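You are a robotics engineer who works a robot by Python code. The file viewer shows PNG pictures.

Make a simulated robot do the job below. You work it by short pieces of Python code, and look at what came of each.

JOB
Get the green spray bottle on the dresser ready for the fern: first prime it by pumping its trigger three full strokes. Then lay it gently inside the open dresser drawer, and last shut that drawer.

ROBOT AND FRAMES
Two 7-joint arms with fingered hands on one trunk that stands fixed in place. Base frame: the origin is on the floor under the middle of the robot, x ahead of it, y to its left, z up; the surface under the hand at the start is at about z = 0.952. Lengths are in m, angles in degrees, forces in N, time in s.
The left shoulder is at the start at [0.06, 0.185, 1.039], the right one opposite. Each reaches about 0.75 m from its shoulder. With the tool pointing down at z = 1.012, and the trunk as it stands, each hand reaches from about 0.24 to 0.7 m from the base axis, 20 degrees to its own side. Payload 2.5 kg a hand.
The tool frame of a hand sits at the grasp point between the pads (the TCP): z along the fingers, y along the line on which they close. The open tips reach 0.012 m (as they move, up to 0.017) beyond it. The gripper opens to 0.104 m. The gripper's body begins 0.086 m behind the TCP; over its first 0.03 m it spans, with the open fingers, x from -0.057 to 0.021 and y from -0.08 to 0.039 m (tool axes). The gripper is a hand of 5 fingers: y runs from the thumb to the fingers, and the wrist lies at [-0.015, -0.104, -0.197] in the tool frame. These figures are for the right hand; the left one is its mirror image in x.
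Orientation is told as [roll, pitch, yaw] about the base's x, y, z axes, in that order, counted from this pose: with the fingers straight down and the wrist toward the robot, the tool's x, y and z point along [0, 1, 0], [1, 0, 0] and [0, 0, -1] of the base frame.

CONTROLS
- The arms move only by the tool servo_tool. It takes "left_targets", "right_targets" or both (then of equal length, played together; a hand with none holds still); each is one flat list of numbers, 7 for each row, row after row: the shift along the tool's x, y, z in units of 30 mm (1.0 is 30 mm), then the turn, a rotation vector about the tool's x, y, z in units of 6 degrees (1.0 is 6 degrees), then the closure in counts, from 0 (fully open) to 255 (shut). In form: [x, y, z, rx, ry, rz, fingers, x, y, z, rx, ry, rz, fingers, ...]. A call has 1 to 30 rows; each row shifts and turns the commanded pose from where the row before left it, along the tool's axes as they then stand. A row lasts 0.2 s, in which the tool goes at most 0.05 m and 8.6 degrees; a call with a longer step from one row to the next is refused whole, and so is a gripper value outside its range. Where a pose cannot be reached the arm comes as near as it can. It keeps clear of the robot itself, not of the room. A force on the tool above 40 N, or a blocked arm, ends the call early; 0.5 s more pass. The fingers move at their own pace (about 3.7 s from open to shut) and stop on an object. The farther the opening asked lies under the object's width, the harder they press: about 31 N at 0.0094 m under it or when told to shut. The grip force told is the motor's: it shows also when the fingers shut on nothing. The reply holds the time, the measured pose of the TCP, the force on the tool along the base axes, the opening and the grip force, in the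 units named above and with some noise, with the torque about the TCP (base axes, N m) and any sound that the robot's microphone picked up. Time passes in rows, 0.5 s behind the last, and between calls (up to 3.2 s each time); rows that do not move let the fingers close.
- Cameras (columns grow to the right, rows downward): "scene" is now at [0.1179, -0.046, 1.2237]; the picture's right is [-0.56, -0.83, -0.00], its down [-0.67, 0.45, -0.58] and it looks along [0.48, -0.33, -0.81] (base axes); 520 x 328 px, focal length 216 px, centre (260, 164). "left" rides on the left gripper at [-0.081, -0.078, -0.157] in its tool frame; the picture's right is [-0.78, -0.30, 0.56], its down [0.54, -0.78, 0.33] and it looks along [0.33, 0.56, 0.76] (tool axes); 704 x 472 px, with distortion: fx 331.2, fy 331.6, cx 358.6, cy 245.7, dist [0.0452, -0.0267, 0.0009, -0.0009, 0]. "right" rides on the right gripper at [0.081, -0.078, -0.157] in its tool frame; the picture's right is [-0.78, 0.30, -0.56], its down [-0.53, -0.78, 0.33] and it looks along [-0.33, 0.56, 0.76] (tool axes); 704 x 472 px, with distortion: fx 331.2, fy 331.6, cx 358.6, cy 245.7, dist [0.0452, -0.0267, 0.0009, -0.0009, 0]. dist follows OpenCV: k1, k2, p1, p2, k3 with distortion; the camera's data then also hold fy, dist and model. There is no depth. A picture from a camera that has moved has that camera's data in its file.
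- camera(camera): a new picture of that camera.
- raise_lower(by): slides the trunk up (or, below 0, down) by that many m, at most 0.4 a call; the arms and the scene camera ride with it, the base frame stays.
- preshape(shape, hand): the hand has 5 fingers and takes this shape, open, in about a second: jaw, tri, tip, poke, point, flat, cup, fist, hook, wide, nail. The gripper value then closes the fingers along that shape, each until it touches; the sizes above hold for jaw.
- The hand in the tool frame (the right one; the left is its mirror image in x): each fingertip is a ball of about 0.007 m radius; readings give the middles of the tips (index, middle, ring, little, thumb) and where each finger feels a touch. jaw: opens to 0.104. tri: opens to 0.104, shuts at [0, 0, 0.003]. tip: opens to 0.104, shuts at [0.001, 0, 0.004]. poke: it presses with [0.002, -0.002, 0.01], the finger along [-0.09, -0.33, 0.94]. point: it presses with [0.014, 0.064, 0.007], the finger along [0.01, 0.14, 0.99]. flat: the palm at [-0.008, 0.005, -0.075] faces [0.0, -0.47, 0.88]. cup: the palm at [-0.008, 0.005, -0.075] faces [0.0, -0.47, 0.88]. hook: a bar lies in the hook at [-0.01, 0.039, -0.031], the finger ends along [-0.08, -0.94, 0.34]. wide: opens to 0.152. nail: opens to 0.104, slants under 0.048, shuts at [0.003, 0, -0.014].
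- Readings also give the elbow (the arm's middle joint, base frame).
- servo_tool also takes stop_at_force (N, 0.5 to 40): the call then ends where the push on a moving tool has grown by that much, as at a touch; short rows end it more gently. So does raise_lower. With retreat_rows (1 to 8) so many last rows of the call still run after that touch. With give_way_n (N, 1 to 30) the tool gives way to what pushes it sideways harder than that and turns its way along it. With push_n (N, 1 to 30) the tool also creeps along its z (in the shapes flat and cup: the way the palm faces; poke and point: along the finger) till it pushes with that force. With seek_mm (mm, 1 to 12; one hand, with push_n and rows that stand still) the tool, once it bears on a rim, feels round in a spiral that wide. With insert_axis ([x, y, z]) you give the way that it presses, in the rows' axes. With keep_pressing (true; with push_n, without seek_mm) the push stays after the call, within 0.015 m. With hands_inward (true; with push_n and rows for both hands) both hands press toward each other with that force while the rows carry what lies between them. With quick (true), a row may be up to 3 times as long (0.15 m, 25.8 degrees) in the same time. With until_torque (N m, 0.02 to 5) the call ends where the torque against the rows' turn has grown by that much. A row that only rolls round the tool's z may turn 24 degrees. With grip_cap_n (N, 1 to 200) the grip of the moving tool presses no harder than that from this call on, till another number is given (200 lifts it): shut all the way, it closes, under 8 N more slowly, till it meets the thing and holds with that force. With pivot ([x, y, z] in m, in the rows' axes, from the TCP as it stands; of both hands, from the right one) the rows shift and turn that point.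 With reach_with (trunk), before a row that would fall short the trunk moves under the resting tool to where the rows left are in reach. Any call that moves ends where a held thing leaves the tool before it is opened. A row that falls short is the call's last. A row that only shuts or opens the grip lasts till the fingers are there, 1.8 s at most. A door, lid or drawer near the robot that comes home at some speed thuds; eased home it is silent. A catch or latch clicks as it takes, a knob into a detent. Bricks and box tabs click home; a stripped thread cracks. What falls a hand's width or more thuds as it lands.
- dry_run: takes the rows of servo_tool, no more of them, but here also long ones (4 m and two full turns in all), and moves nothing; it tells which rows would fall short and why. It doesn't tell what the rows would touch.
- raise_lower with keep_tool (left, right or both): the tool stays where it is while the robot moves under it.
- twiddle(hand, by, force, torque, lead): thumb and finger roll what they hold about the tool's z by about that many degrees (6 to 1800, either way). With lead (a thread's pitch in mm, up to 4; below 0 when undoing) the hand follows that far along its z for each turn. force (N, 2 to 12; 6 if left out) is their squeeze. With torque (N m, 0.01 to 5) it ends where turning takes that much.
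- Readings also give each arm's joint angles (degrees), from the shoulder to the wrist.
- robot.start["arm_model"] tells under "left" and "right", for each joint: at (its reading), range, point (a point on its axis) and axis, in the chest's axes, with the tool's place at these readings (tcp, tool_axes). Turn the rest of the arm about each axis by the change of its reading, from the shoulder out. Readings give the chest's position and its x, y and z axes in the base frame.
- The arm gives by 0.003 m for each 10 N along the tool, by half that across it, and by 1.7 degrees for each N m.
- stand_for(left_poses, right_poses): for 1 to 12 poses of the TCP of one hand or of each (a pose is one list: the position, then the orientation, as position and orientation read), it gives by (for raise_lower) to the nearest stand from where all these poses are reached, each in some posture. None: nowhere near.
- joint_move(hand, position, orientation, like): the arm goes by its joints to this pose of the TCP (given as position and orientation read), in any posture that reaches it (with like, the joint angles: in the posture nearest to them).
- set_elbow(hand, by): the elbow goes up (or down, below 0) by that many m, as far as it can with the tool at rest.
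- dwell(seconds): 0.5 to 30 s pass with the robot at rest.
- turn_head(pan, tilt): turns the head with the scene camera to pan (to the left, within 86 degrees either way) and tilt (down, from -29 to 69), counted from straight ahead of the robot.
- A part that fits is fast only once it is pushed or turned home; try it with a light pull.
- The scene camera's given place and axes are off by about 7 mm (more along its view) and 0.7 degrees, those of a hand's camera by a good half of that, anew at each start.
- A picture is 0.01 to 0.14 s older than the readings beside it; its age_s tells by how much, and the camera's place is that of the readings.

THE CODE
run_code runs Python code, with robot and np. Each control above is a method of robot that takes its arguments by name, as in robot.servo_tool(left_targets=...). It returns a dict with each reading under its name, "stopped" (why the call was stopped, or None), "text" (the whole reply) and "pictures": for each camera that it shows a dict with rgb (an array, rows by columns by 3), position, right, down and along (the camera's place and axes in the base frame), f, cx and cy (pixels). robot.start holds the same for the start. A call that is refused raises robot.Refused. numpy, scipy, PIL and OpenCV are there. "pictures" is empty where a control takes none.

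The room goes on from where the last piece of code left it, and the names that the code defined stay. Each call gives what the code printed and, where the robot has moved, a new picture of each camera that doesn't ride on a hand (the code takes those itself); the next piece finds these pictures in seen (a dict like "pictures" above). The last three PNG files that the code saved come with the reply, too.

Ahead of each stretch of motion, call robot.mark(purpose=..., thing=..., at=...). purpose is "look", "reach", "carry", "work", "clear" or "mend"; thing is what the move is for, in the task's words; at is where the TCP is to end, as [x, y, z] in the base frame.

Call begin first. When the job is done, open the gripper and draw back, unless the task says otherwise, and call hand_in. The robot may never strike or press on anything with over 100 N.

Request:
begin()

```text
The code runs in /workdir/runs/start0.
clock: 0.0
left_position: [0.4708, -0.0195, 1.2238]
left_orientation: [-0.1, 0.1, 0.1]
left_force: [0.1, 0.2, -0.5]
left_ft_torque: [0.02, -0.01, 0.02]
left_gripper_width: 0.1037
left_finger_force: 0.0
left_shape: jaw
left_fingertips: [[-0.0057, 0.0576, 0.0027], [0.0111, 0.0588, 0.0038], [0.0278, 0.0604, 0.0005], [0.0435, 0.0563, -0.0185], [-0.0003, -0.0597, 0.0025]]
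left_joint angles: [140.9, -9.9, -85.6, 22.7, -86.5, 103.3, -146.4]
left_elbow: [0.2245, 0.1185, 1.244]
right_position: [0.3457, -0.3745, 1.1798]
right_orientation: [0.2, 0.1, 0.0]
right_force: [0.8, 0.6, 0.2]
right_ft_torque: [0.0, 0.02, 0.02]
right_gripper_width: 0.1038
right_finger_force: 0.0
right_shape: jaw
right_fingertips: [[0.0061, 0.0582, 0.0028], [-0.0109, 0.0589, 0.0045], [-0.0282, 0.0591, 0.0005], [-0.0431, 0.0568, -0.0185], [0.0004, -0.0586, 0.002]]
right_joint angles: [10.9, 127.0, 26.4, 78.3, 123.0, -92.0, 5.8]
right_elbow: [0.0455, -0.395, 1.2104]
trunk travel left (down, up): [-0.594, 0.256]
chest position: [0.0029, -0.0017, 1.0396]
chest axes: [[1.0, 0.0, -0.0027], [0.0, 1.0, 0.0021], [0.0027, -0.0021, 1.0]]
head pan, tilt: [-33.9, 54.1]
at 0 s; pictures: scene
```

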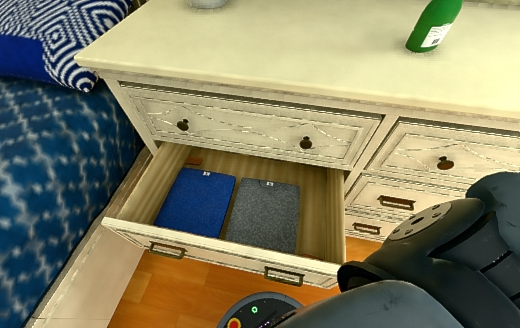

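```python
from PIL import Image
import json
print(robot.start.keys())
print(robot.start['arm_model'])
def save(p,name,scale=2):
    im=Image.fromarray(p['rgb'].astype(np.uint8))
    im=im.resize((im.width*scale,im.height*scale),Image.LANCZOS)
    im.save(name)
P={}
for c in ['scene','left','right']:
    r=robot.camera(camera=c)
    p=r['pictures'][c]; P[c]=p
    print(c,{k:v for k,v in p.items() if k!='rgb'})
    save(p,c+'0.png',2)
```

```text
dict_keys(['stopped', 'text', 'clock', 'left_position', 'left_orientation', 'left_force', 'left_ft_torque', 'left_gripper_width', 'left_finger_force', 'left_shape', 'left_fingertips', 'left_joint angles', 'left_elbow', 'right_position', 'right_orientation', 'right_force', 'right_ft_torque', 'right_gripper_width', 'right_finger_force', 'right_shape', 'right_fingertips', 'right_joint angles', 'right_elbow', 'trunk travel left (down, up)', 'chest position', 'chest axes', 'head pan, tilt', 'pictures', 'arm_model'])
{'left': {'at': [140.91, -9.87, -85.58, 22.67, -86.47, 103.29, -146.4], 'range': [[-66.0, 170.0], [-23.0, 147.0], [-147.0, 147.0], [2.0, 144.0], [-164.0, 164.0], [-115.0, 115.0], [-172.0, 172.0]], 'point': [[0.0572, 0.127, -0.0002], [0.0572, 0.1872, -0.0003], [0.1073, 0.1735, 0.0618], [0.221, 0.1217, 0.2051], [0.2702, 0.0949, 0.2677], [0.358, 0.0021, 0.3849], [0.3913, 0.0019, 0.3411]], 'axis': [[0.0, -1.0, 0.0021], [-0.7779, 0.0014, 0.6284], [-0.6191, 0.1698, -0.7668], [0.7673, -0.0773, -0.6366], [-0.5068, 0.5353, -0.6758], [0.4395, 0.8348, 0.3316], [-0.6052, 0.0024, 0.796]], 'slides': [False, False, False, False, False, False, False], 'tcp': [0.4634, -0.0136, 0.1881], 'tool_axes': [[-0.0012, 1.0, -0.0039], [1.0, 0.0012, 0.0043], [0.0043, -0.0039, -1.0]]}, 'right': {'at': [10.93, 127.03, 26.44, 78.33, 122.97, -92.02, 5.78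], 'range': [[-66.0, 170.0], [-23.0, 147.0], [-147.0, 147.0], [2.0, 144.0], [-164.0, 164.0], [-115.0, 115.0], [-172.0, 172.0]], 'point': [[0.0572, -0.1226, 0.0004], [0.0572, -0.1828, 0.0005], [0.0478, -0.2473, 0.0485], [0.0421, -0.3926, 0.171], [0.0994, -0.4009, 0.2318], [0.2329, -0.3832, 0.341], [0.2662, -0.3833, 0.2972]], 'axis': [[0.0, -1.0, 0.0021], [-0.9813, -0.0004, -0.1923], [-0.1158, -0.797, 0.5927], [-0.5744, 0.5406, 0.6147], [0.7702, 0.1024, 0.6296], [0.0799, -0.9947, 0.0641], [0.6053, -0.0027, -0.796]], 'slides': [False, False, False, False, False, False, False], 'tcp': [0.3382, -0.3688, 0.1442], 'tool_axes': [[0.0002, 1.0, -0.0032], [1.0, -0.0002, 0.0044], [0.0044, -0.0032, -1.0]]}}
scene {'position': array([ 0.1179, -0.046 ,  1.2237]), 'right': array([-5.572e-01, -8.304e-01, -3.000e-04]), 'down': array([-0.6742,  0.4525, -0.5837]), 'along': array([ 0.4848, -0.325 , -0.812 ]), 'f': 216.5, 'cx': 260.0, 'cy': 164.0, 'age_s': 0.111}
left {'position': array([ 0.3937, -0.1   ,  1.3815]), 'right': array([-0.2957, -0.7754, -0.558 ]), 'down': array([-0.7772,  0.5349, -0.3313]), 'along': array([ 0.5554,  0.3357, -0.7609]), 'f': 331.2, 'cx': 358.6, 'cy': 245.7, 'fy': 331.6, 'dist': array([ 0.0452, -0.0267,  0.0009, -0.0009,  0.    ]), 'model': 'radial', 'age_s': 0.124}
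right {'position': array([ 0.2665, -0.2933,  1.3369]), 'right': array([ 0.296 , -0.777 ,  0.5555]), 'down': array([-0.7776, -0.5338, -0.3322]), 'along': array([ 0.5547, -0.3337, -0.7623]), 'f': 331.2, 'cx': 358.6, 'cy': 245.7, 'fy': 331.6, 'dist': array([ 0.0452, -0.0267,  0.0009, -0.0009,  0.    ]), 'model': 'radial', 'age_s': 0.102}
at 0 s; pictures: scene0.png, left0.png, right0.png
```

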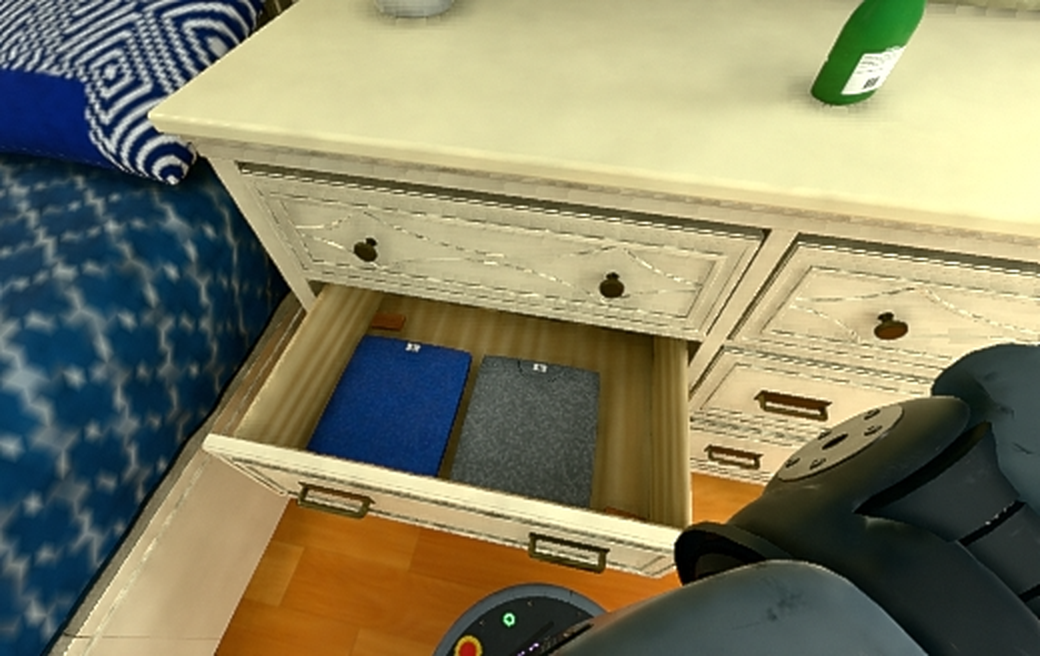

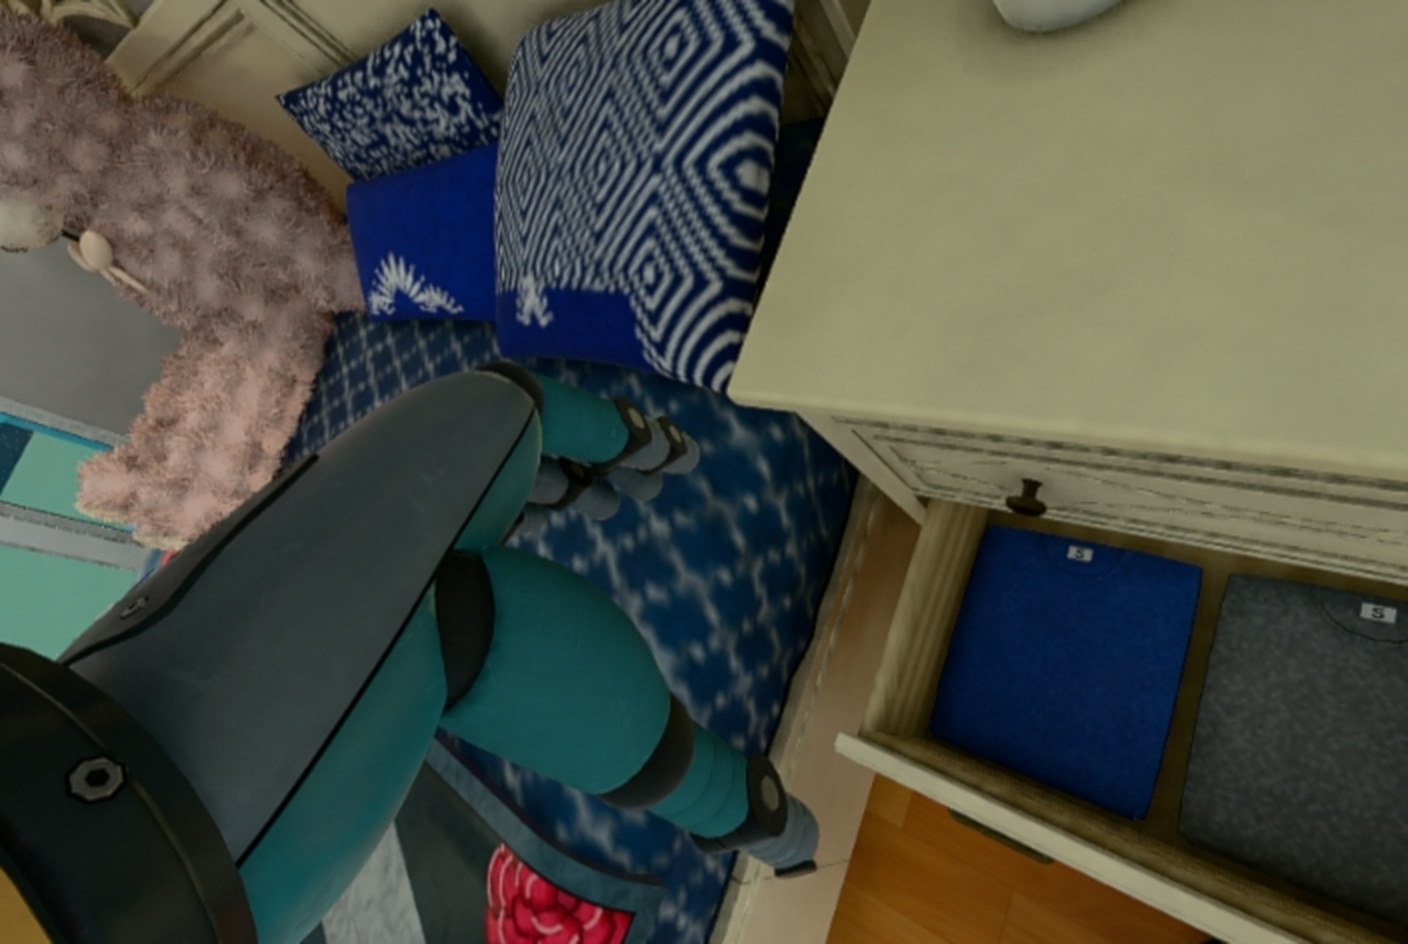

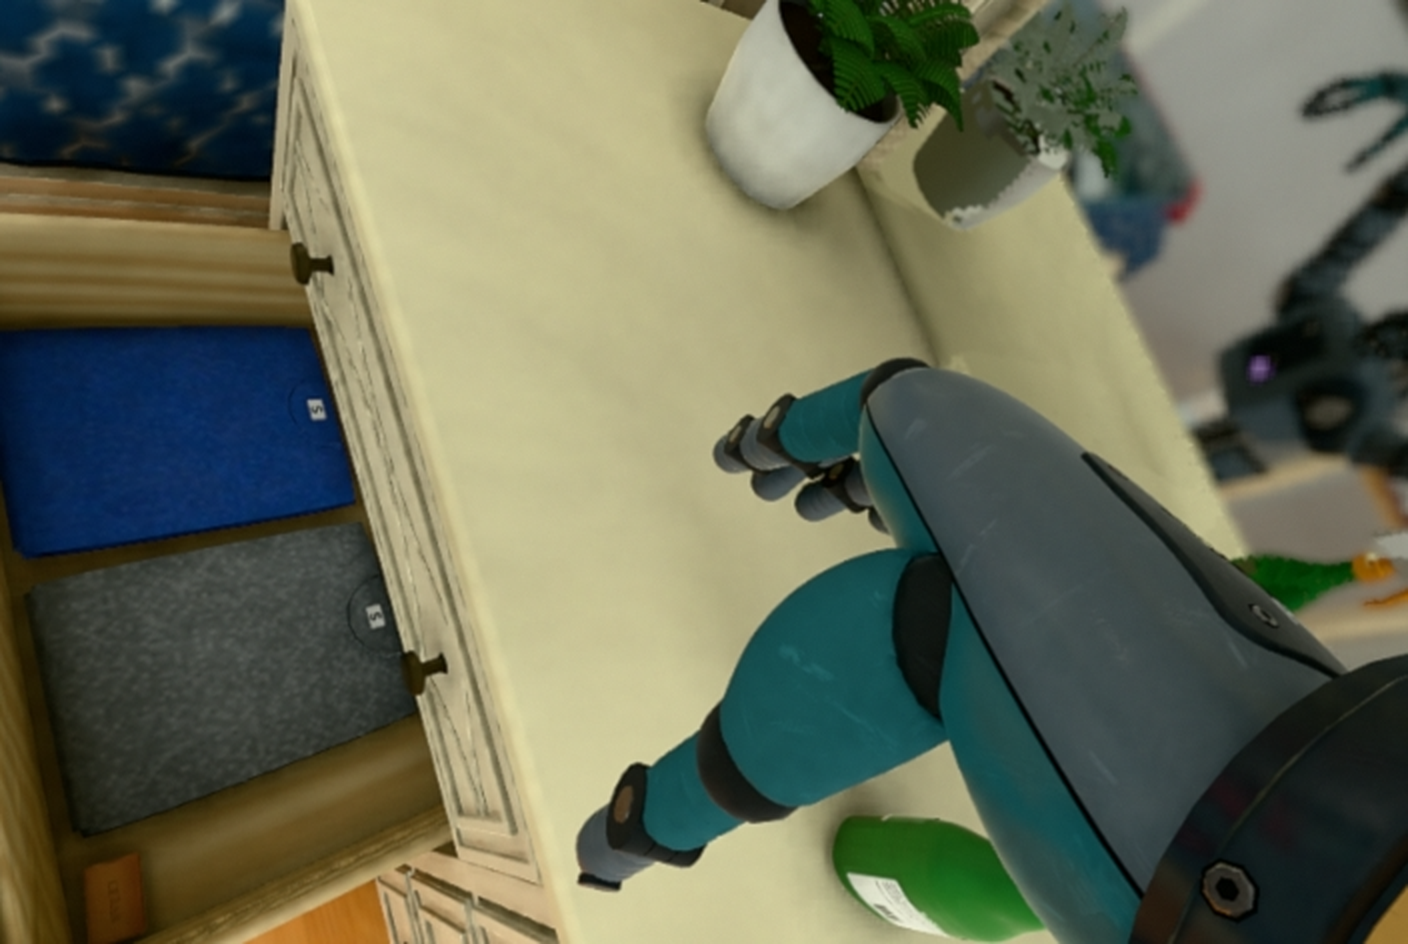

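```python
import cv2
from scipy.spatial.transform import Rotation as Rot
np.set_printoptions(precision=4,suppress=True)
def ray(p,u,v):
    if 'dist' in p:
        K=np.array([[p['f'],0,p['cx']],[0,p['fy'],p['cy']],[0,0,1]])
        x,y=cv2.undistortPoints(np.array([[[u,v]]],float),K,np.array(p['dist'],float))[0,0]
    else:
        x=(u-p['cx'])/p['f']; y=(v-p['cy'])/p['f']
    d=np.array(p['along'])+x*np.array(p['right'])+y*np.array(p['down'])
    return np.array(p['position']),d/np.linalg.norm(d)
def onz(p,u,v,z):
    o,d=ray(p,u,v); return o+d*(z-o[2])/d[2]
def proj(p,X):
    X=np.atleast_2d(np.array(X,float))-np.array(p['position'])
    c=np.stack([X@np.array(p['right']),X@np.array(p['down']),X@np.array(p['along'])],1)
    if 'dist' in p:
        K=np.array([[p['f'],0,p['cx']],[0,p['fy'],p['cy']],[0,0,1]])
        return cv2.projectPoints(c,np.zeros(3),np.zeros(3),K,np.array(p['dist'],float))[0][:,0]
    return np.stack([p['cx']+p['f']*c[:,0]/c[:,2],p['cy']+p['f']*c[:,1]/c[:,2]],1)
def tri(*obs):
    A=np.zeros((3,3));b=np.zeros(3);rs=[]
    for p,u,v in obs:
        o,d=ray(p,u,v);M=np.eye(3)-np.outer(d,d);A+=M;b+=M@o;rs.append((o,M))
    X=np.linalg.solve(A,b)
    return X,[round(float(np.linalg.norm(M@(X-o))),4) for o,M in rs]
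S=P['scene']
print('bottle base',onz(S,421,45,0.952), onz(P['right'],428,428,0.952))
print('top corner',onz(S,74,58,0.952),onz(P['left'],365,198,0.952))
print('edge',onz(S,519,112,0.952),onz(P['right'],290,470,0.952),onz(P['right'],150,2,0.952))
print('knob1',tri((S,183,125),(P['left'],513,252),(P['right'],149.5,131.5)))
print('knob2',tri((S,306,143),(P['right'],206,337)))
print('S blue',tri((S,206.5,173.5),(P['left'],540,276.5),(P['right'],158,204.5)))
print('S gray',tri((S,270,184),(P['left'],689,306.5),(P['right'],187.5,308)))
print('drawer corner',tri((S,103,220),(P['left'],419,369)))
print('top corner',tri((S,74,58),(P['left'],365,198)))
```

```text
bottle base [ 0.3617 -0.7047  0.952 ] [ 0.3568 -0.6581  0.952 ]
top corner [0.7861 0.0402 0.952 ] [0.786  0.0446 0.952 ]
edge [ 0.1099 -0.6229  0.952 ] [ 0.2587 -0.4796  0.952 ] [ 0.6817 -0.0569  0.952 ]
knob1 (array([ 0.6263, -0.1106,  0.7789]), [0.0057, 0.0054, 0.004])
knob2 (array([ 0.367 , -0.3564,  0.792 ]), [0.0027, 0.0027])
S blue (array([ 0.6638, -0.1325,  0.4565]), [0.0056, 0.0042, 0.0032])
S gray (array([ 0.4744, -0.3258,  0.4538]), [0.0071, 0.0051, 0.0037])
drawer corner (array([0.5574, 0.1976, 0.6319]), [0.0012, 0.0012])
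top corner (array([0.7839, 0.0419, 0.9536]), [0.0021, 0.0021])
at 0 s; pictures: none, as the robot has not moved
```

```python
robot.mark(purpose="look",thing="green spray bottle",at=[0.3457,-0.3745,1.1798])
r=robot.turn_head(pan=-58,tilt=22)
print(r['text'])
p=robot.camera(camera='scene')['pictures']['scene'];P['s1']=p
save(p,'s1.png',3)
print({k:v for k,v in p.items() if k!='rgb'})
```

```text
clock: 1.4
left_position: [0.4707, -0.0198, 1.2236]
left_orientation: [0.0, 0.1, 0.1]
left_force: [-0.5, -0.5, -0.4]
left_ft_torque: [0.03, 0.0, 0.01]
left_gripper_width: 0.1037
left_finger_force: 0.2
left_shape: jaw
left_fingertips: [[-0.0057, 0.0576, 0.0027], [0.0111, 0.0588, 0.0038], [0.0278, 0.0604, 0.0005], [0.0435, 0.0563, -0.0185], [-0.0003, -0.0597, 0.0025]]
left_joint angles: [140.9, -10.0, -85.6, 22.4, -86.5, 103.4, -146.5]
left_elbow: [0.2245, 0.1194, 1.2452]
right_position: [0.3454, -0.3744, 1.1796]
right_orientation: [0.2, 0.1, 0.0]
right_force: [0.1, 0.2, 0.5]
right_ft_torque: [-0.02, -0.02, 0.0]
right_gripper_width: 0.1038
right_finger_force: 0.0
right_shape: jaw
right_fingertips: [[0.0061, 0.0582, 0.0028], [-0.0109, 0.0589, 0.0045], [-0.0282, 0.0591, 0.0005], [-0.0431, 0.0568, -0.0185], [0.0004, -0.0586, 0.002]]
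right_joint angles: [11.0, 127.0, 26.4, 78.4, 123.0, -92.1, 5.8]
right_elbow: [0.0455, -0.395, 1.2104]
trunk travel left (down, up): [-0.594, 0.256]
chest position: [0.0029, -0.0018, 1.0396]
chest axes: [[1.0, 0.0, -0.0027], [0.0, 1.0, 0.0022], [0.0027, -0.0022, 1.0]]
head pan, tilt: [-58.1, 22.1]
{'position': array([ 0.1065, -0.0879,  1.2748]), 'right': array([-0.8486, -0.5291,  0.0011]), 'down': array([-0.2015,  0.3213, -0.9253]), 'along': array([ 0.4892, -0.7854, -0.3793]), 'f': 216.5, 'cx': 260.0, 'cy': 164.0, 'age_s': 0.113}
at 1 s; pictures: scene, s1.png
```

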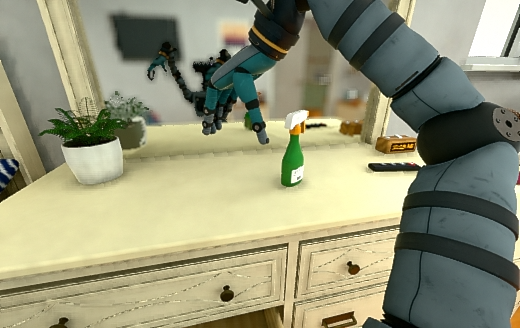

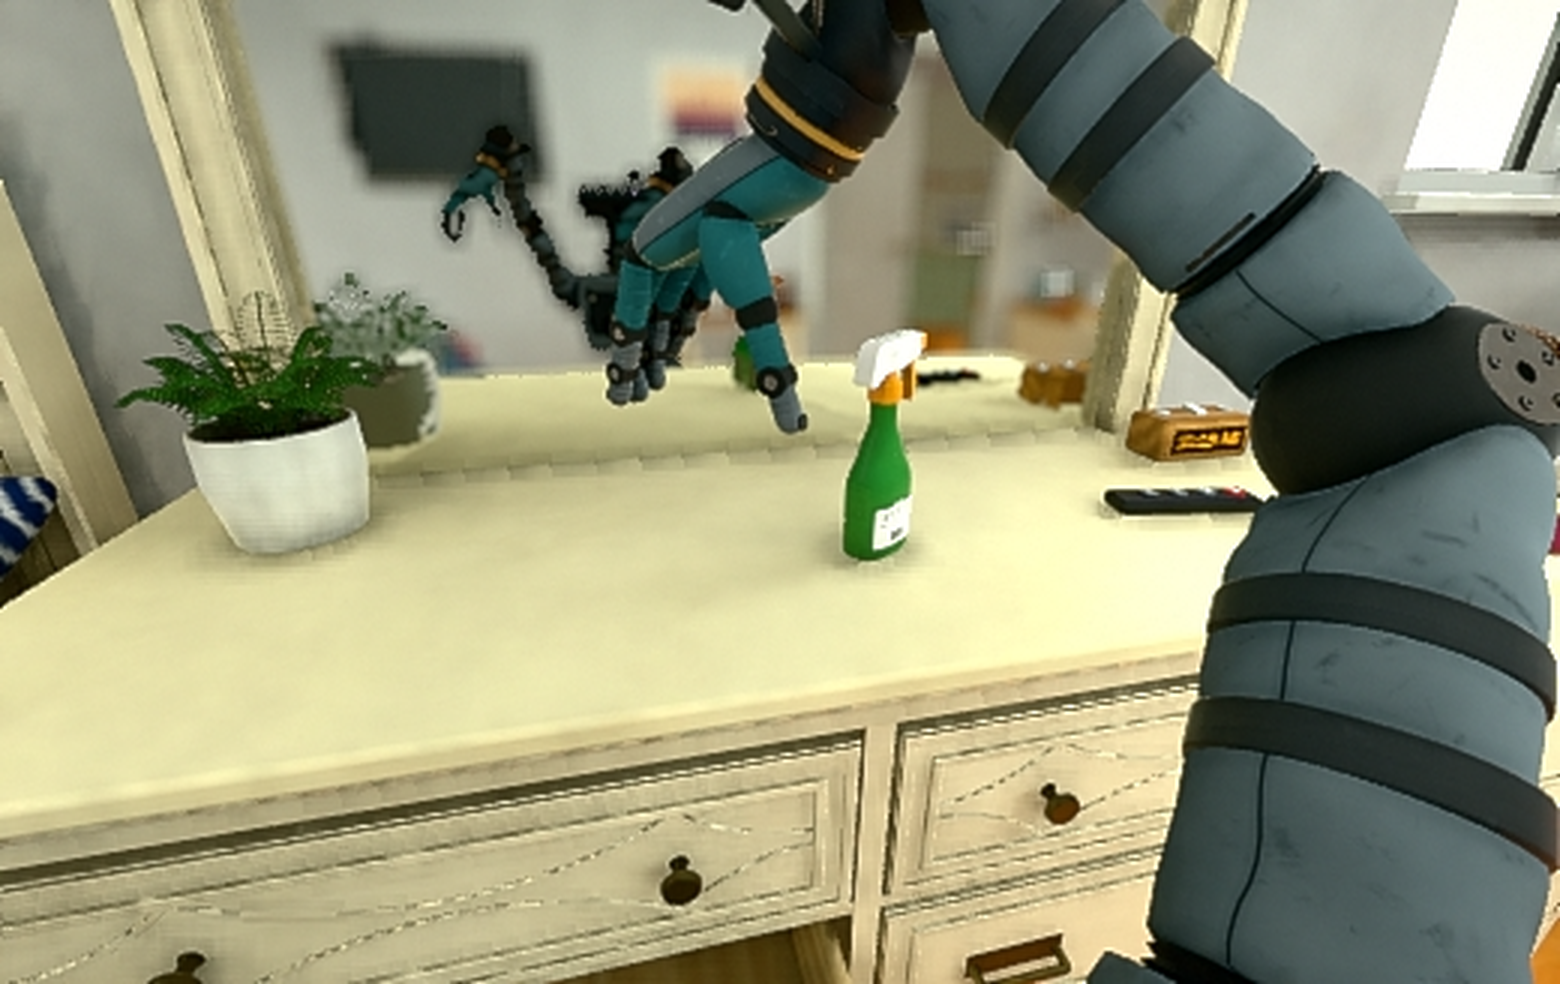

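```python
def shot(c,n=4):
    ps=[robot.camera(camera=c)['pictures'][c] for i in range(n)]
    p=dict(ps[-1]); p['rgb']=np.mean([q['rgb'].astype(float) for q in ps],0).round().astype(np.uint8)
    return p
from PIL import ImageDraw
def crop(p,box,name,scale=10,pts=None,grid=10):
    im=Image.fromarray(p['rgb'].astype(np.uint8)).crop(box)
    im=im.resize((im.width*scale,im.height*scale),Image.BICUBIC)
    d=ImageDraw.Draw(im)
    if grid:
        for u in range((box[0]//grid+1)*grid,box[2],grid):
            x=(u+.5-box[0])*scale; d.line([x,0,x,8],fill=(255,0,0)); d.text((x+2,8),str(u),fill=(255,0,0))
        for v in range((box[1]//grid+1)*grid,box[3],grid):
            y=(v+.5-box[1])*scale; d.line([0,y,8,y],fill=(255,0,0)); d.text((10,y-4),str(v),fill=(255,0,0))
    if pts is not None:
        for u,v in proj(p,pts):
            x=(u+.5-box[0])*scale;y=(v+.5-box[1])*scale
            d.ellipse([x-2,y-2,x+2,y+2],fill=(255,0,255))
    im.save(name)
P['s1']=S1=shot('scene',8)
crop(S1,(255,100,330,195),'c1.png',12)
P['right']=R0=shot('right',4)
crop(R0,(400,240,704,472),'c2.png',4,grid=20)
crop(S,(390,0,480,65),'c3.png',12)
```

```text
at 1 s; pictures: c1.png, c2.png, c3.png
```

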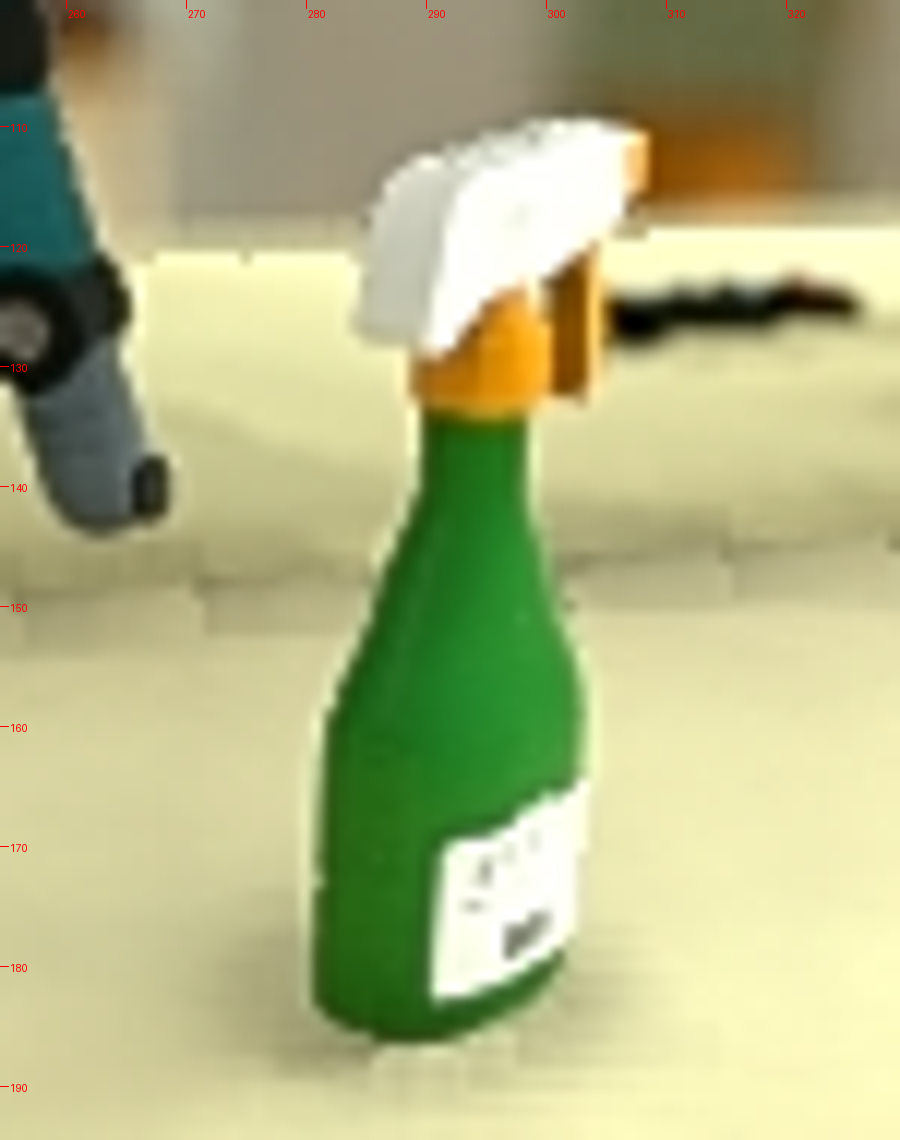

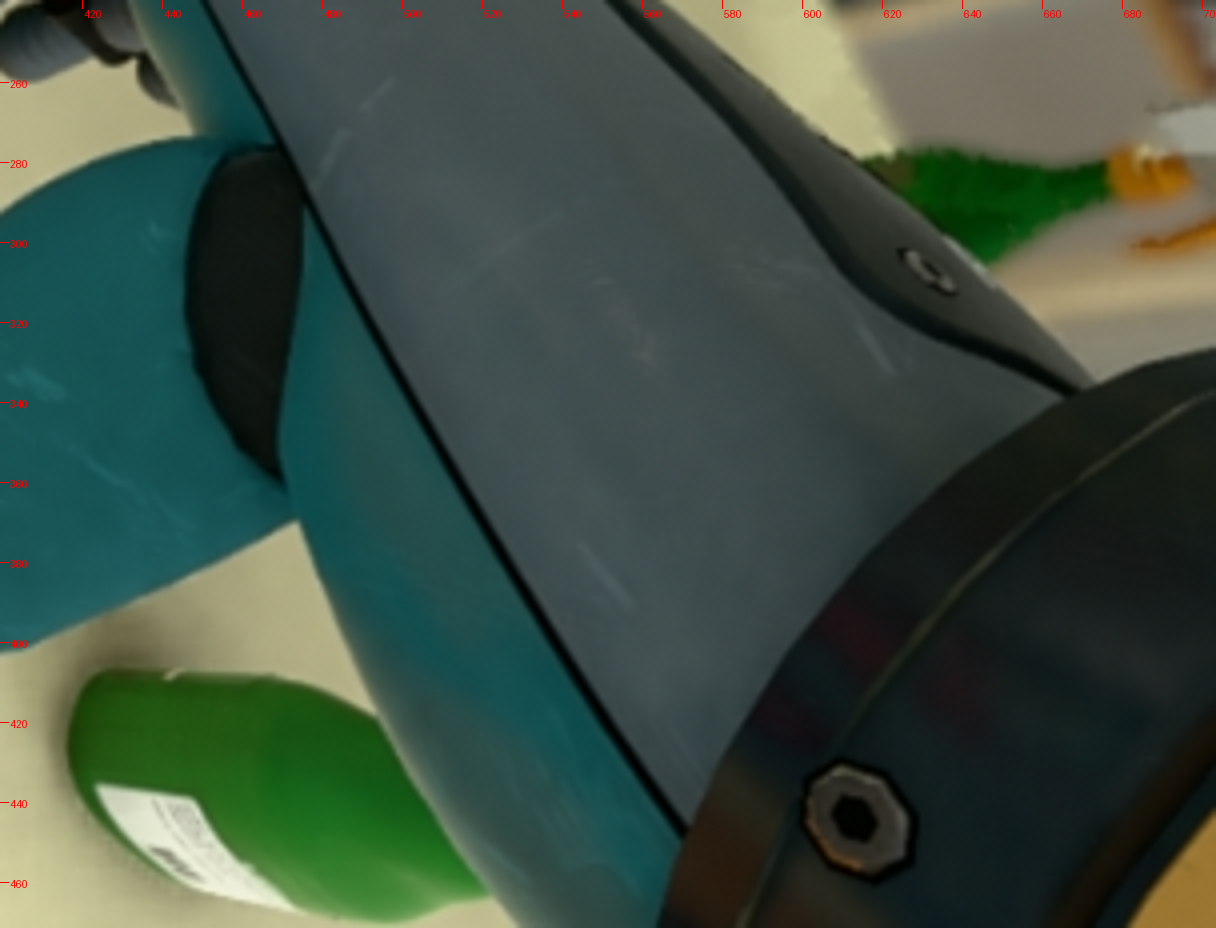

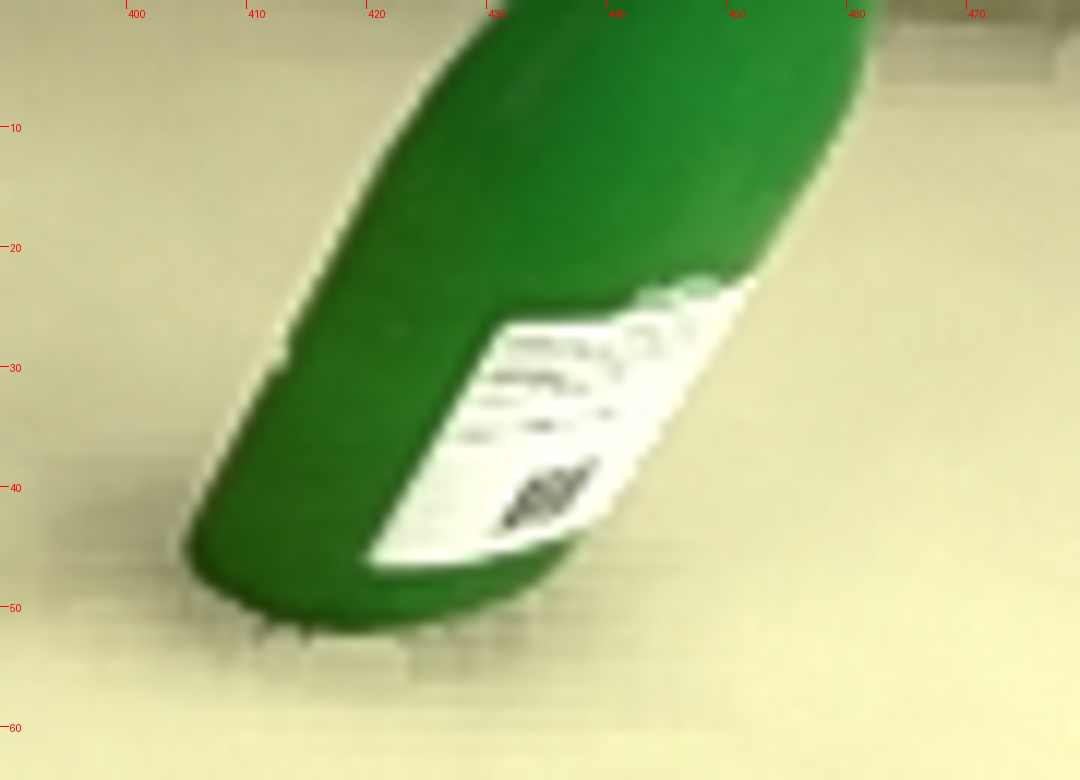

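```python
print('label BL',tri((S,420,46.5),(S1,290.5,182.7),(R0,423.7,435.3)))
print('label TL',tri((S,431.3,26.3),(S1,291.5,169.5),(R0,448.3,438.5)))
print('barcode',tri((S,435,40.7),(S1,298.3,177.3),(R0,443,455.5)))
for nm,p,pts in [('S',S,[(405,46),(409,49.5),(413,51.5),(419,52.2),(425,51.5),(431,50),(435,48),(438,44.5)]),('S1',S1,[(280.7,183),(284,185.5),(289,186.3),(293,185.7),(297,184),(300,182),(301.5,179.5)]),('R',R0,[(423,408),(418.5,415),(416.5,425),(418,435),(423,445),(430,452)])]:
    print(nm,np.array([onz(p,u,v,0.952)[:2] for u,v in pts]))
def onplane(p,u,v,X0,n):
    o,d=ray(p,u,v);n=np.array(n,float);return o+d*((np.array(X0)-o)@n)/(d@n)
B=np.array([0.358,-0.70,0.952])
n=B-S1['position'];n[2]=0;n/=np.linalg.norm(n)
for nm,u,v in [('neckL',289.5,138),('neckR',298.5,138),('collar bottom',294,133),('collarL',288.5,131),('collarR',300,130),('top',297,110.5),('shoulder',292,158)]:
    print(nm,onplane(S1,u,v,B,n))
for az in [-95,-105,-115]:
    a=np.radians(az);n=[-np.sin(a),np.cos(a),0]
    print(az)
    for nm,u,v in [('nozzle',307,112.5),('trig tip',302,132.5),('trig top',302.5,121),('rear bottom',287,128),('rear top',290,113.5)]:
        X=onplane(S1,u,v,B,n);print('  ',nm,X,(X-B)@[np.cos(a),np.sin(a),0])
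```

```text
label BL (array([ 0.3372, -0.6306,  0.9767]), [0.0031, 0.0016, 0.0034])
label TL (array([ 0.3371, -0.6297,  1.0195]), [0.0022, 0.0018, 0.0037])
barcode (array([ 0.3241, -0.6575,  0.9873]), [0.003, 0.0018, 0.0032])
S [[ 0.3814 -0.6662]
 [ 0.365  -0.6589]
 [ 0.3535 -0.6584]
 [ 0.3433 -0.6676]
 [ 0.337  -0.6829]
 [ 0.333  -0.7021]
 [ 0.3331 -0.7198]
 [ 0.339  -0.7432]]
S1 [[ 0.3802 -0.6543]
 [ 0.3636 -0.6444]
 [ 0.3479 -0.648 ]
 [ 0.3389 -0.6583]
 [ 0.3327 -0.6758]
 [ 0.3299 -0.6941]
 [ 0.3327 -0.714 ]]
R [[ 0.3767 -0.6424]
 [ 0.3656 -0.6366]
 [ 0.3528 -0.6363]
 [ 0.3424 -0.6419]
 [ 0.334  -0.6535]
 [ 0.33   -0.6677]]
neckL [ 0.3751 -0.693   1.0938]
neckR [ 0.3496 -0.7035  1.0951]
collar bottom [ 0.3632 -0.6979  1.1103]
collarL [ 0.379  -0.6914  1.1158]
collarR [ 0.347  -0.7045  1.1204]
top [ 0.3588 -0.6997  1.1784]
shoulder [ 0.3645 -0.6973  1.0279]
-95
   nozzle [ 0.3521 -0.7676  1.1642] 0.06783341440283716
   trig tip [ 0.3543 -0.7424  1.1036] 0.04258337524839745
   trig top [ 0.3545 -0.7398  1.1412] 0.03990283368340008
   rear bottom [ 0.3629 -0.6443  1.1362] -0.05587315733072022
   rear top [ 0.3617 -0.6572  1.1752] -0.042971374837475804
-105
   nozzle [ 0.3451 -0.7482  1.1673] 0.04989672162245764
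   trig tip [ 0.3498 -0.7306  1.1067] 0.03165936979171296
   trig top [ 0.3503 -0.7287  1.1435] 0.029700295250040597
   rear bottom [ 0.3692 -0.6581  1.1328] -0.043353241351429574
   rear top [ 0.3666 -0.668   1.1733] -0.033152812930498446
-115
   nozzle [ 0.3409 -0.7366  1.1692] 0.04043369358867364
   trig tip [ 0.3471 -0.7234  1.1086] 0.025820193222295663
   trig top [ 0.3478 -0.722   1.1449] 0.024239201561901676
   rear bottom [ 0.3733 -0.6671  1.1306] -0.03631858615554613
   rear top [ 0.3697 -0.6749  1.1721] -0.027671012156118648
at 1 s; pictures: none, as the robot has not moved
```

```python
from scipy.optimize import least_squares
from scipy.spatial.transform import Slerp
RB=np.array([[0,1,0],[1,0,0],[0,0,-1.]]).T
def o2R(o): return Rot.from_euler('xyz',o,degrees=True).as_matrix()@RB
def R2o(R): return Rot.from_matrix(R@RB.T).as_euler('xyz',degrees=True)
def pose(r,h='right'): return np.array(r[h+'_position'],float),o2R(r[h+'_orientation'])
def rows_from(p0,R0_,wps):
    out=[];p=np.array(p0);R=R0_
    for (q,Q,g) in wps:
        out+=list(R.T@(np.array(q)-p)/0.03)+list(np.degrees(Rot.from_matrix(R.T@Q).as_rotvec())/6)+[g]
        p=np.array(q);R=Q
    return [float(x) for x in out]
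def slerp(A,Bm,t): return A@Rot.from_rotvec(Rot.from_matrix(A.T@Bm).as_rotvec()*t).as_matrix()
def ease(t,a=0.25):
    v=1/(1-a)
    return v*t*t/(2*a) if t<a else (1-v*(1-t)**2/(2*a) if t>1-a else v*(t-a/2))
def bez(pts,t):
    pts=[np.array(p,float) for p in pts]
    while len(pts)>1: pts=[a*(1-t)+b*t for a,b in zip(pts[:-1],pts[1:])]
    return pts[0]
AM=robot.start['arm_model']
def fk(q,h,r):
    m=AM[h];T=np.eye(4);pts=[]
    for i in range(7):
        a=np.array(m['axis'][i]);a=a/np.linalg.norm(a);pt=np.array(m['point'][i])
        pts.append(T[:3,:3]@pt+T[:3,3])
        Ri=Rot.from_rotvec(a*np.radians(q[i]-m['at'][i])).as_matrix()
        Ti=np.eye(4);Ti[:3,:3]=Ri;Ti[:3,3]=pt-Ri@pt;T=T@Ti
    C=np.array(r['chest axes']).T;c=np.array(r['chest position'])
    return c+C@(T[:3,:3]@np.array(m['tcp'])+T[:3,3]),C@T[:3,:3]@np.array(m['tool_axes']).T,np.array([c+C@x for x in pts])
def ik(p,R,h,r,q0,w=1e-4):
    lo,hi=np.array(AM[h]['range']).T
    q0=np.clip(q0,lo+1e-3,hi-1e-3)
    def f(q):
        a,A,_=fk(q,h,r)
        return np.r_[a-p,0.2*Rot.from_matrix(A.T@R).as_rotvec(),w*np.radians(q-q0)*10]
    s=least_squares(f,q0,bounds=(lo,hi),max_nfev=60)
    return s.x,np.linalg.norm(s.fun[:6])
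last=r
print(fk(r['right_joint angles'],'right',r))
def sideR(az,tilt=0):
    a=np.radians(az);y=np.array([np.cos(a),np.sin(a),0]);x=np.array([0,0,1.]);z=np.cross(x,y)
    return np.stack([x,y,z],1)@Rot.from_rotvec([0,-np.radians(tilt),0]).as_matrix()
U=np.array([0.713,0.701,0]);W=np.array([0.701,-0.713,0])
def uw(X): X=np.array(X);return np.stack([X@U,X@W,X[...,2]],-1)
Rg=sideR(-100,10);print(Rg,R2o(Rg))
N=np.array([0.355,-0.675,1.118])
pg=N+Rg[:,1]*0.012
pre=pg-Rg[:,2]*0.09
rng=np.random.default_rng(0);lo,hi=np.array(AM['right']['range']).T
for nm,pp in [('pre',pre),('g',pg),('body',N+[0,0,-0.09])]:
    print(nm,pp)
    for k in range(8):
        q0=np.array(r['right_joint angles']) if k==0 else rng.uniform(lo,hi)
        q,e=ik(pp,Rg,'right',r,q0)
        if e<0.002 or k==0: print(k,q.round(0),round(e,4),uw(fk(q,'right',r)[2][3]))
p0,R0_=pose(r)
n=20
wps=[(bez([p0,(p0+pre)/2+[-0.02,0,0.01],pre],ease((i+1)/n)),slerp(R0_,Rg,ease((i+1)/n)),0) for i in range(n)]
print(robot.dry_run(right_targets=rows_from(p0,R0_,wps))['text'])
```

```text
(array([ 0.341 , -0.3708,  1.1818]), array([[-0.0002,  1.    ,  0.0003],
       [ 1.    ,  0.0002, -0.0006],
       [-0.0006,  0.0003, -1.    ]]), array([[ 0.0601, -0.1244,  1.0396],
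       [ 0.0601, -0.1846,  1.0395],
       [ 0.0508, -0.2492,  1.0874],
       [ 0.0453, -0.3949,  1.2095],
       [ 0.1028, -0.4033,  1.2701],
       [ 0.2365, -0.3857,  1.379 ],
       [ 0.2697, -0.3857,  1.3351]]))
[[ 0.171  -0.1736  0.9698]
 [-0.0302 -0.9848 -0.171 ]
 [ 0.9848  0.     -0.1736]] [  80.    0. -100.]
pre [ 0.2656 -0.6714  1.1336]
0 [ 90. 131. -66. 100.  64. -36. 112.] 0.0001 [-0.354   0.2148  1.0486]
1 [ 82. 133. -65. 100.  65. -31. 116.] 0.0001 [-0.3535  0.2059  1.0707]
2 [  54.   51.   67.  100. -164.   95. -133.] 0.0 [-0.1508  0.4226  0.9545]
3 [  49.   53.   67.  100. -161.   94. -130.] 0.0 [-0.1605  0.4175  0.9477]
4 [-66.  55. 109. 100.  59. -51. 100.] 0.0 [-0.3416  0.2498  0.9897]
6 [ -47.   58.  103.  100. -125.   60.  -87.] 0.0 [-0.3226  0.2787  0.9585]
7 [  48.   53.   68.  100. -161.   93. -130.] 0.0 [-0.1624  0.4164  0.9464]
g [ 0.3529 -0.6868  1.118 ]
0 [ 79. 116. -64.  91.  48. -33. 130.] 0.0001 [-0.3332  0.2814  1.0687]
1 [ 13. 141. -60.  91. -33. -18. -97.] 0.0 [-0.2417  0.2802  1.2342]
2 [  24.  136.  -58.   91.  -11.  -14. -130.] 0.0 [-0.272   0.2716  1.2108]
3 [  93.   29.   71.   91.  164.   77. -166.] 0.0 [-0.029   0.4377  1.0581]
4 [ 91. 114. -70.  91.  48. -38. 123.] 0.0 [-0.3314  0.289   1.0452]
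5 [122. 111. -86.  91.  46. -47. 110.] 0.0 [-0.3171  0.3096  0.9985]
7 [170.  30. 111.  91. 132.  33. 122.] 0.0 [-0.1601  0.3142  1.2591]
body [ 0.355 -0.675  1.028]
0 [ 15.  42.  65.  99.  27. -63.  70.] 0.0 [-0.1807  0.3515  0.8583]
3 [153.  35. 112.  99. 147.  52. 116.] 0.0 [-0.1334  0.3658  1.2246]
5 [ 129.  121. -104.   99.   32.  -38.  122.] 0.0 [-0.3219  0.2806  0.9591]
7 [  35.   35.   68.   99. -160.   70. -129.] 0.0 [-0.113  0.384  0.871]
every row is in reach
right fingertips at the last pose, as now bent (base frame): [[0.257, -0.728, 1.141], [0.255, -0.729, 1.124], [0.248, -0.727, 1.108], [0.228, -0.722, 1.096], [0.276, -0.612, 1.135]]
at 1 s; pictures: scene
```

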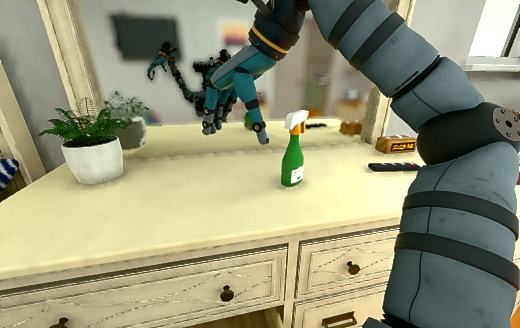

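```python
def brief(r,h='right'):
    print('t',r.get('clock'),'stopped:',r['stopped'])
    for l in r['text'].split('\n'):
        if l.startswith(('left' if h=='right' else 'right')+'_') or l.startswith(('clock','chest axes','head pan','trunk')): continue
        print('  ',l)
robot.mark(purpose="reach",thing="green spray bottle",at=[float(x) for x in pre])
r=robot.servo_tool(right_targets=rows_from(p0,R0_,wps));last=r
brief(r)
P['r1']=R1=shot('right',4);P['s2']=S2=shot('scene',4)
save(R1,'r1.png',2)
```

```text
t 6.4 stopped: None
   right_position: [0.2642, -0.6707, 1.1355]
   right_orientation: [80.0, -0.2, -100.2]
   right_force: [0.2, 0.4, -0.6]
   right_ft_torque: [-0.01, -0.01, 0.02]
   right_gripper_width: 0.1038
   right_finger_force: 0.1
   right_shape: jaw
   right_fingertips: [[0.0061, 0.0582, 0.0028], [-0.0109, 0.0589, 0.0045], [-0.0282, 0.0591, 0.0005], [-0.0431, 0.0568, -0.0185], [0.0004, -0.0586, 0.002]]
   right_joint angles: [41.1, 54.9, 69.4, 101.0, 23.4, -92.8, 55.2]
   right_elbow: [0.1581, -0.4154, 0.9388]
   right joints allow a turn about the tool's z of: [100.0, -120.0]
   chest position: [0.0022, -0.0021, 1.0388]
at 6 s; pictures: scene, r1.png
```

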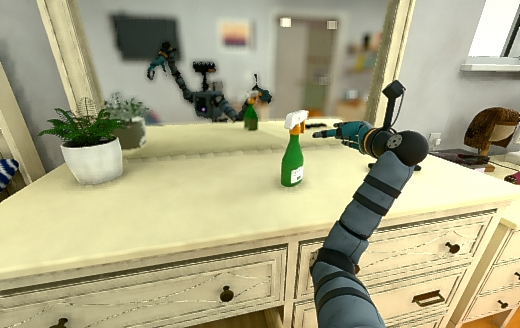

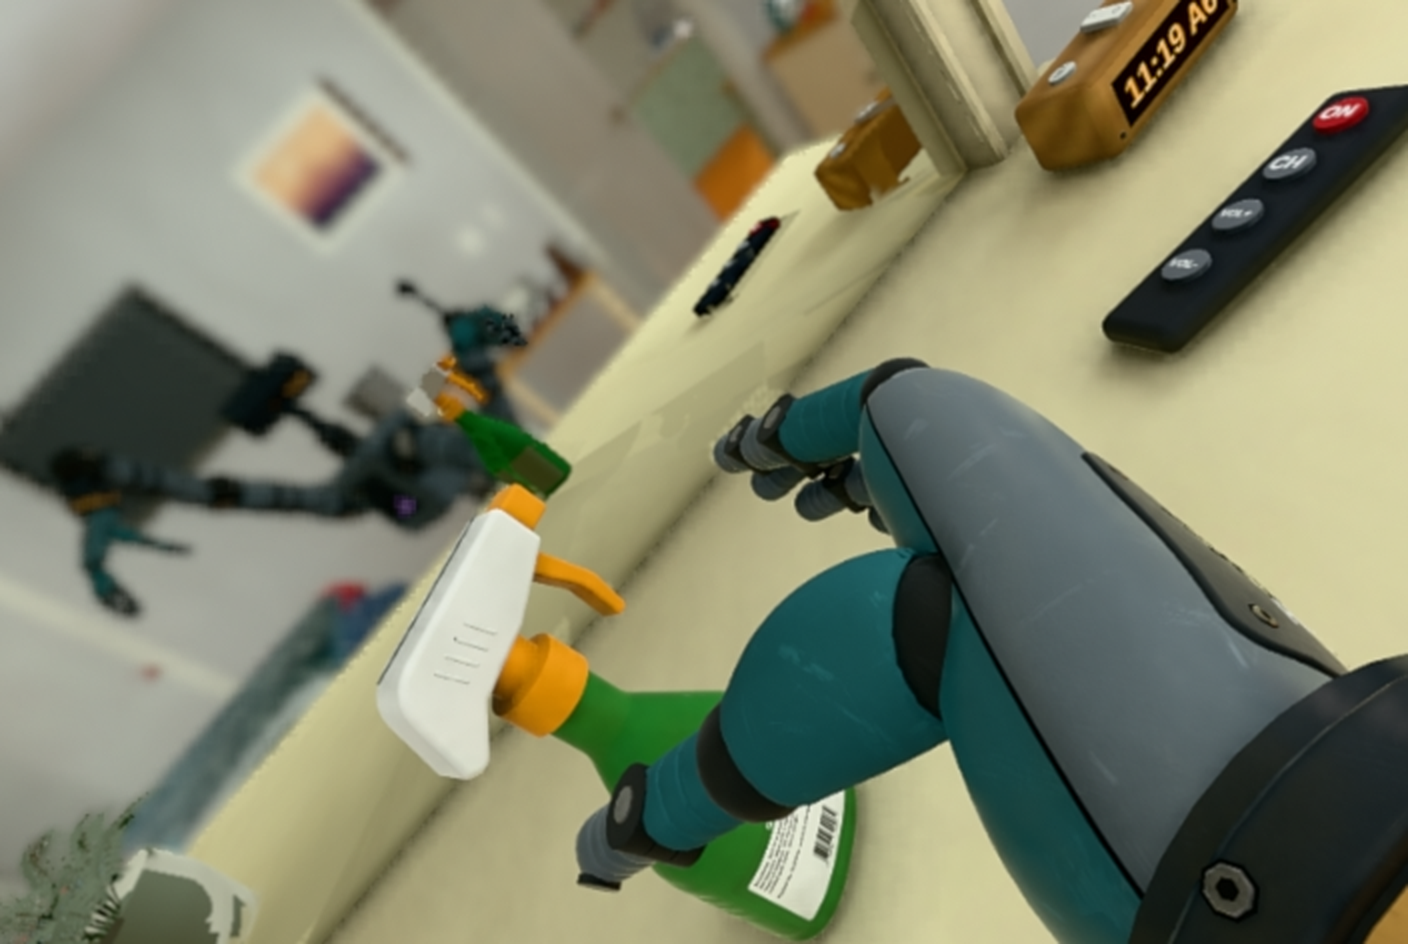

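```python
crop(R1,(175,230,335,400),'c1.png',7)
crop(S2,(275,100,345,150),'c2.png',16,grid=5,pts=pose(r)[0]+np.array(r['right_fingertips'])@pose(r)[1].T)
crop(R1,(280,330,450,472),'c3.png',7,pts=pose(r)[0]+np.array(r['right_fingertips'])@pose(r)[1].T)
print({k:v for k,v in R1.items() if k!='rgb'})
```

```text
{'position': array([ 0.1386, -0.5692,  1.2431]), 'right': array([-0.7257, -0.1727, -0.6659]), 'down': array([ 0.368 ,  0.7204, -0.5879]), 'along': array([ 0.5812, -0.6717, -0.4593]), 'f': 331.2, 'cx': 358.6, 'cy': 245.7, 'fy': 331.6, 'dist': array([ 0.0452, -0.0267,  0.0009, -0.0009,  0.    ]), 'model': 'radial', 'age_s': 0.092}
at 6 s; pictures: c1.png, c2.png, c3.png
```

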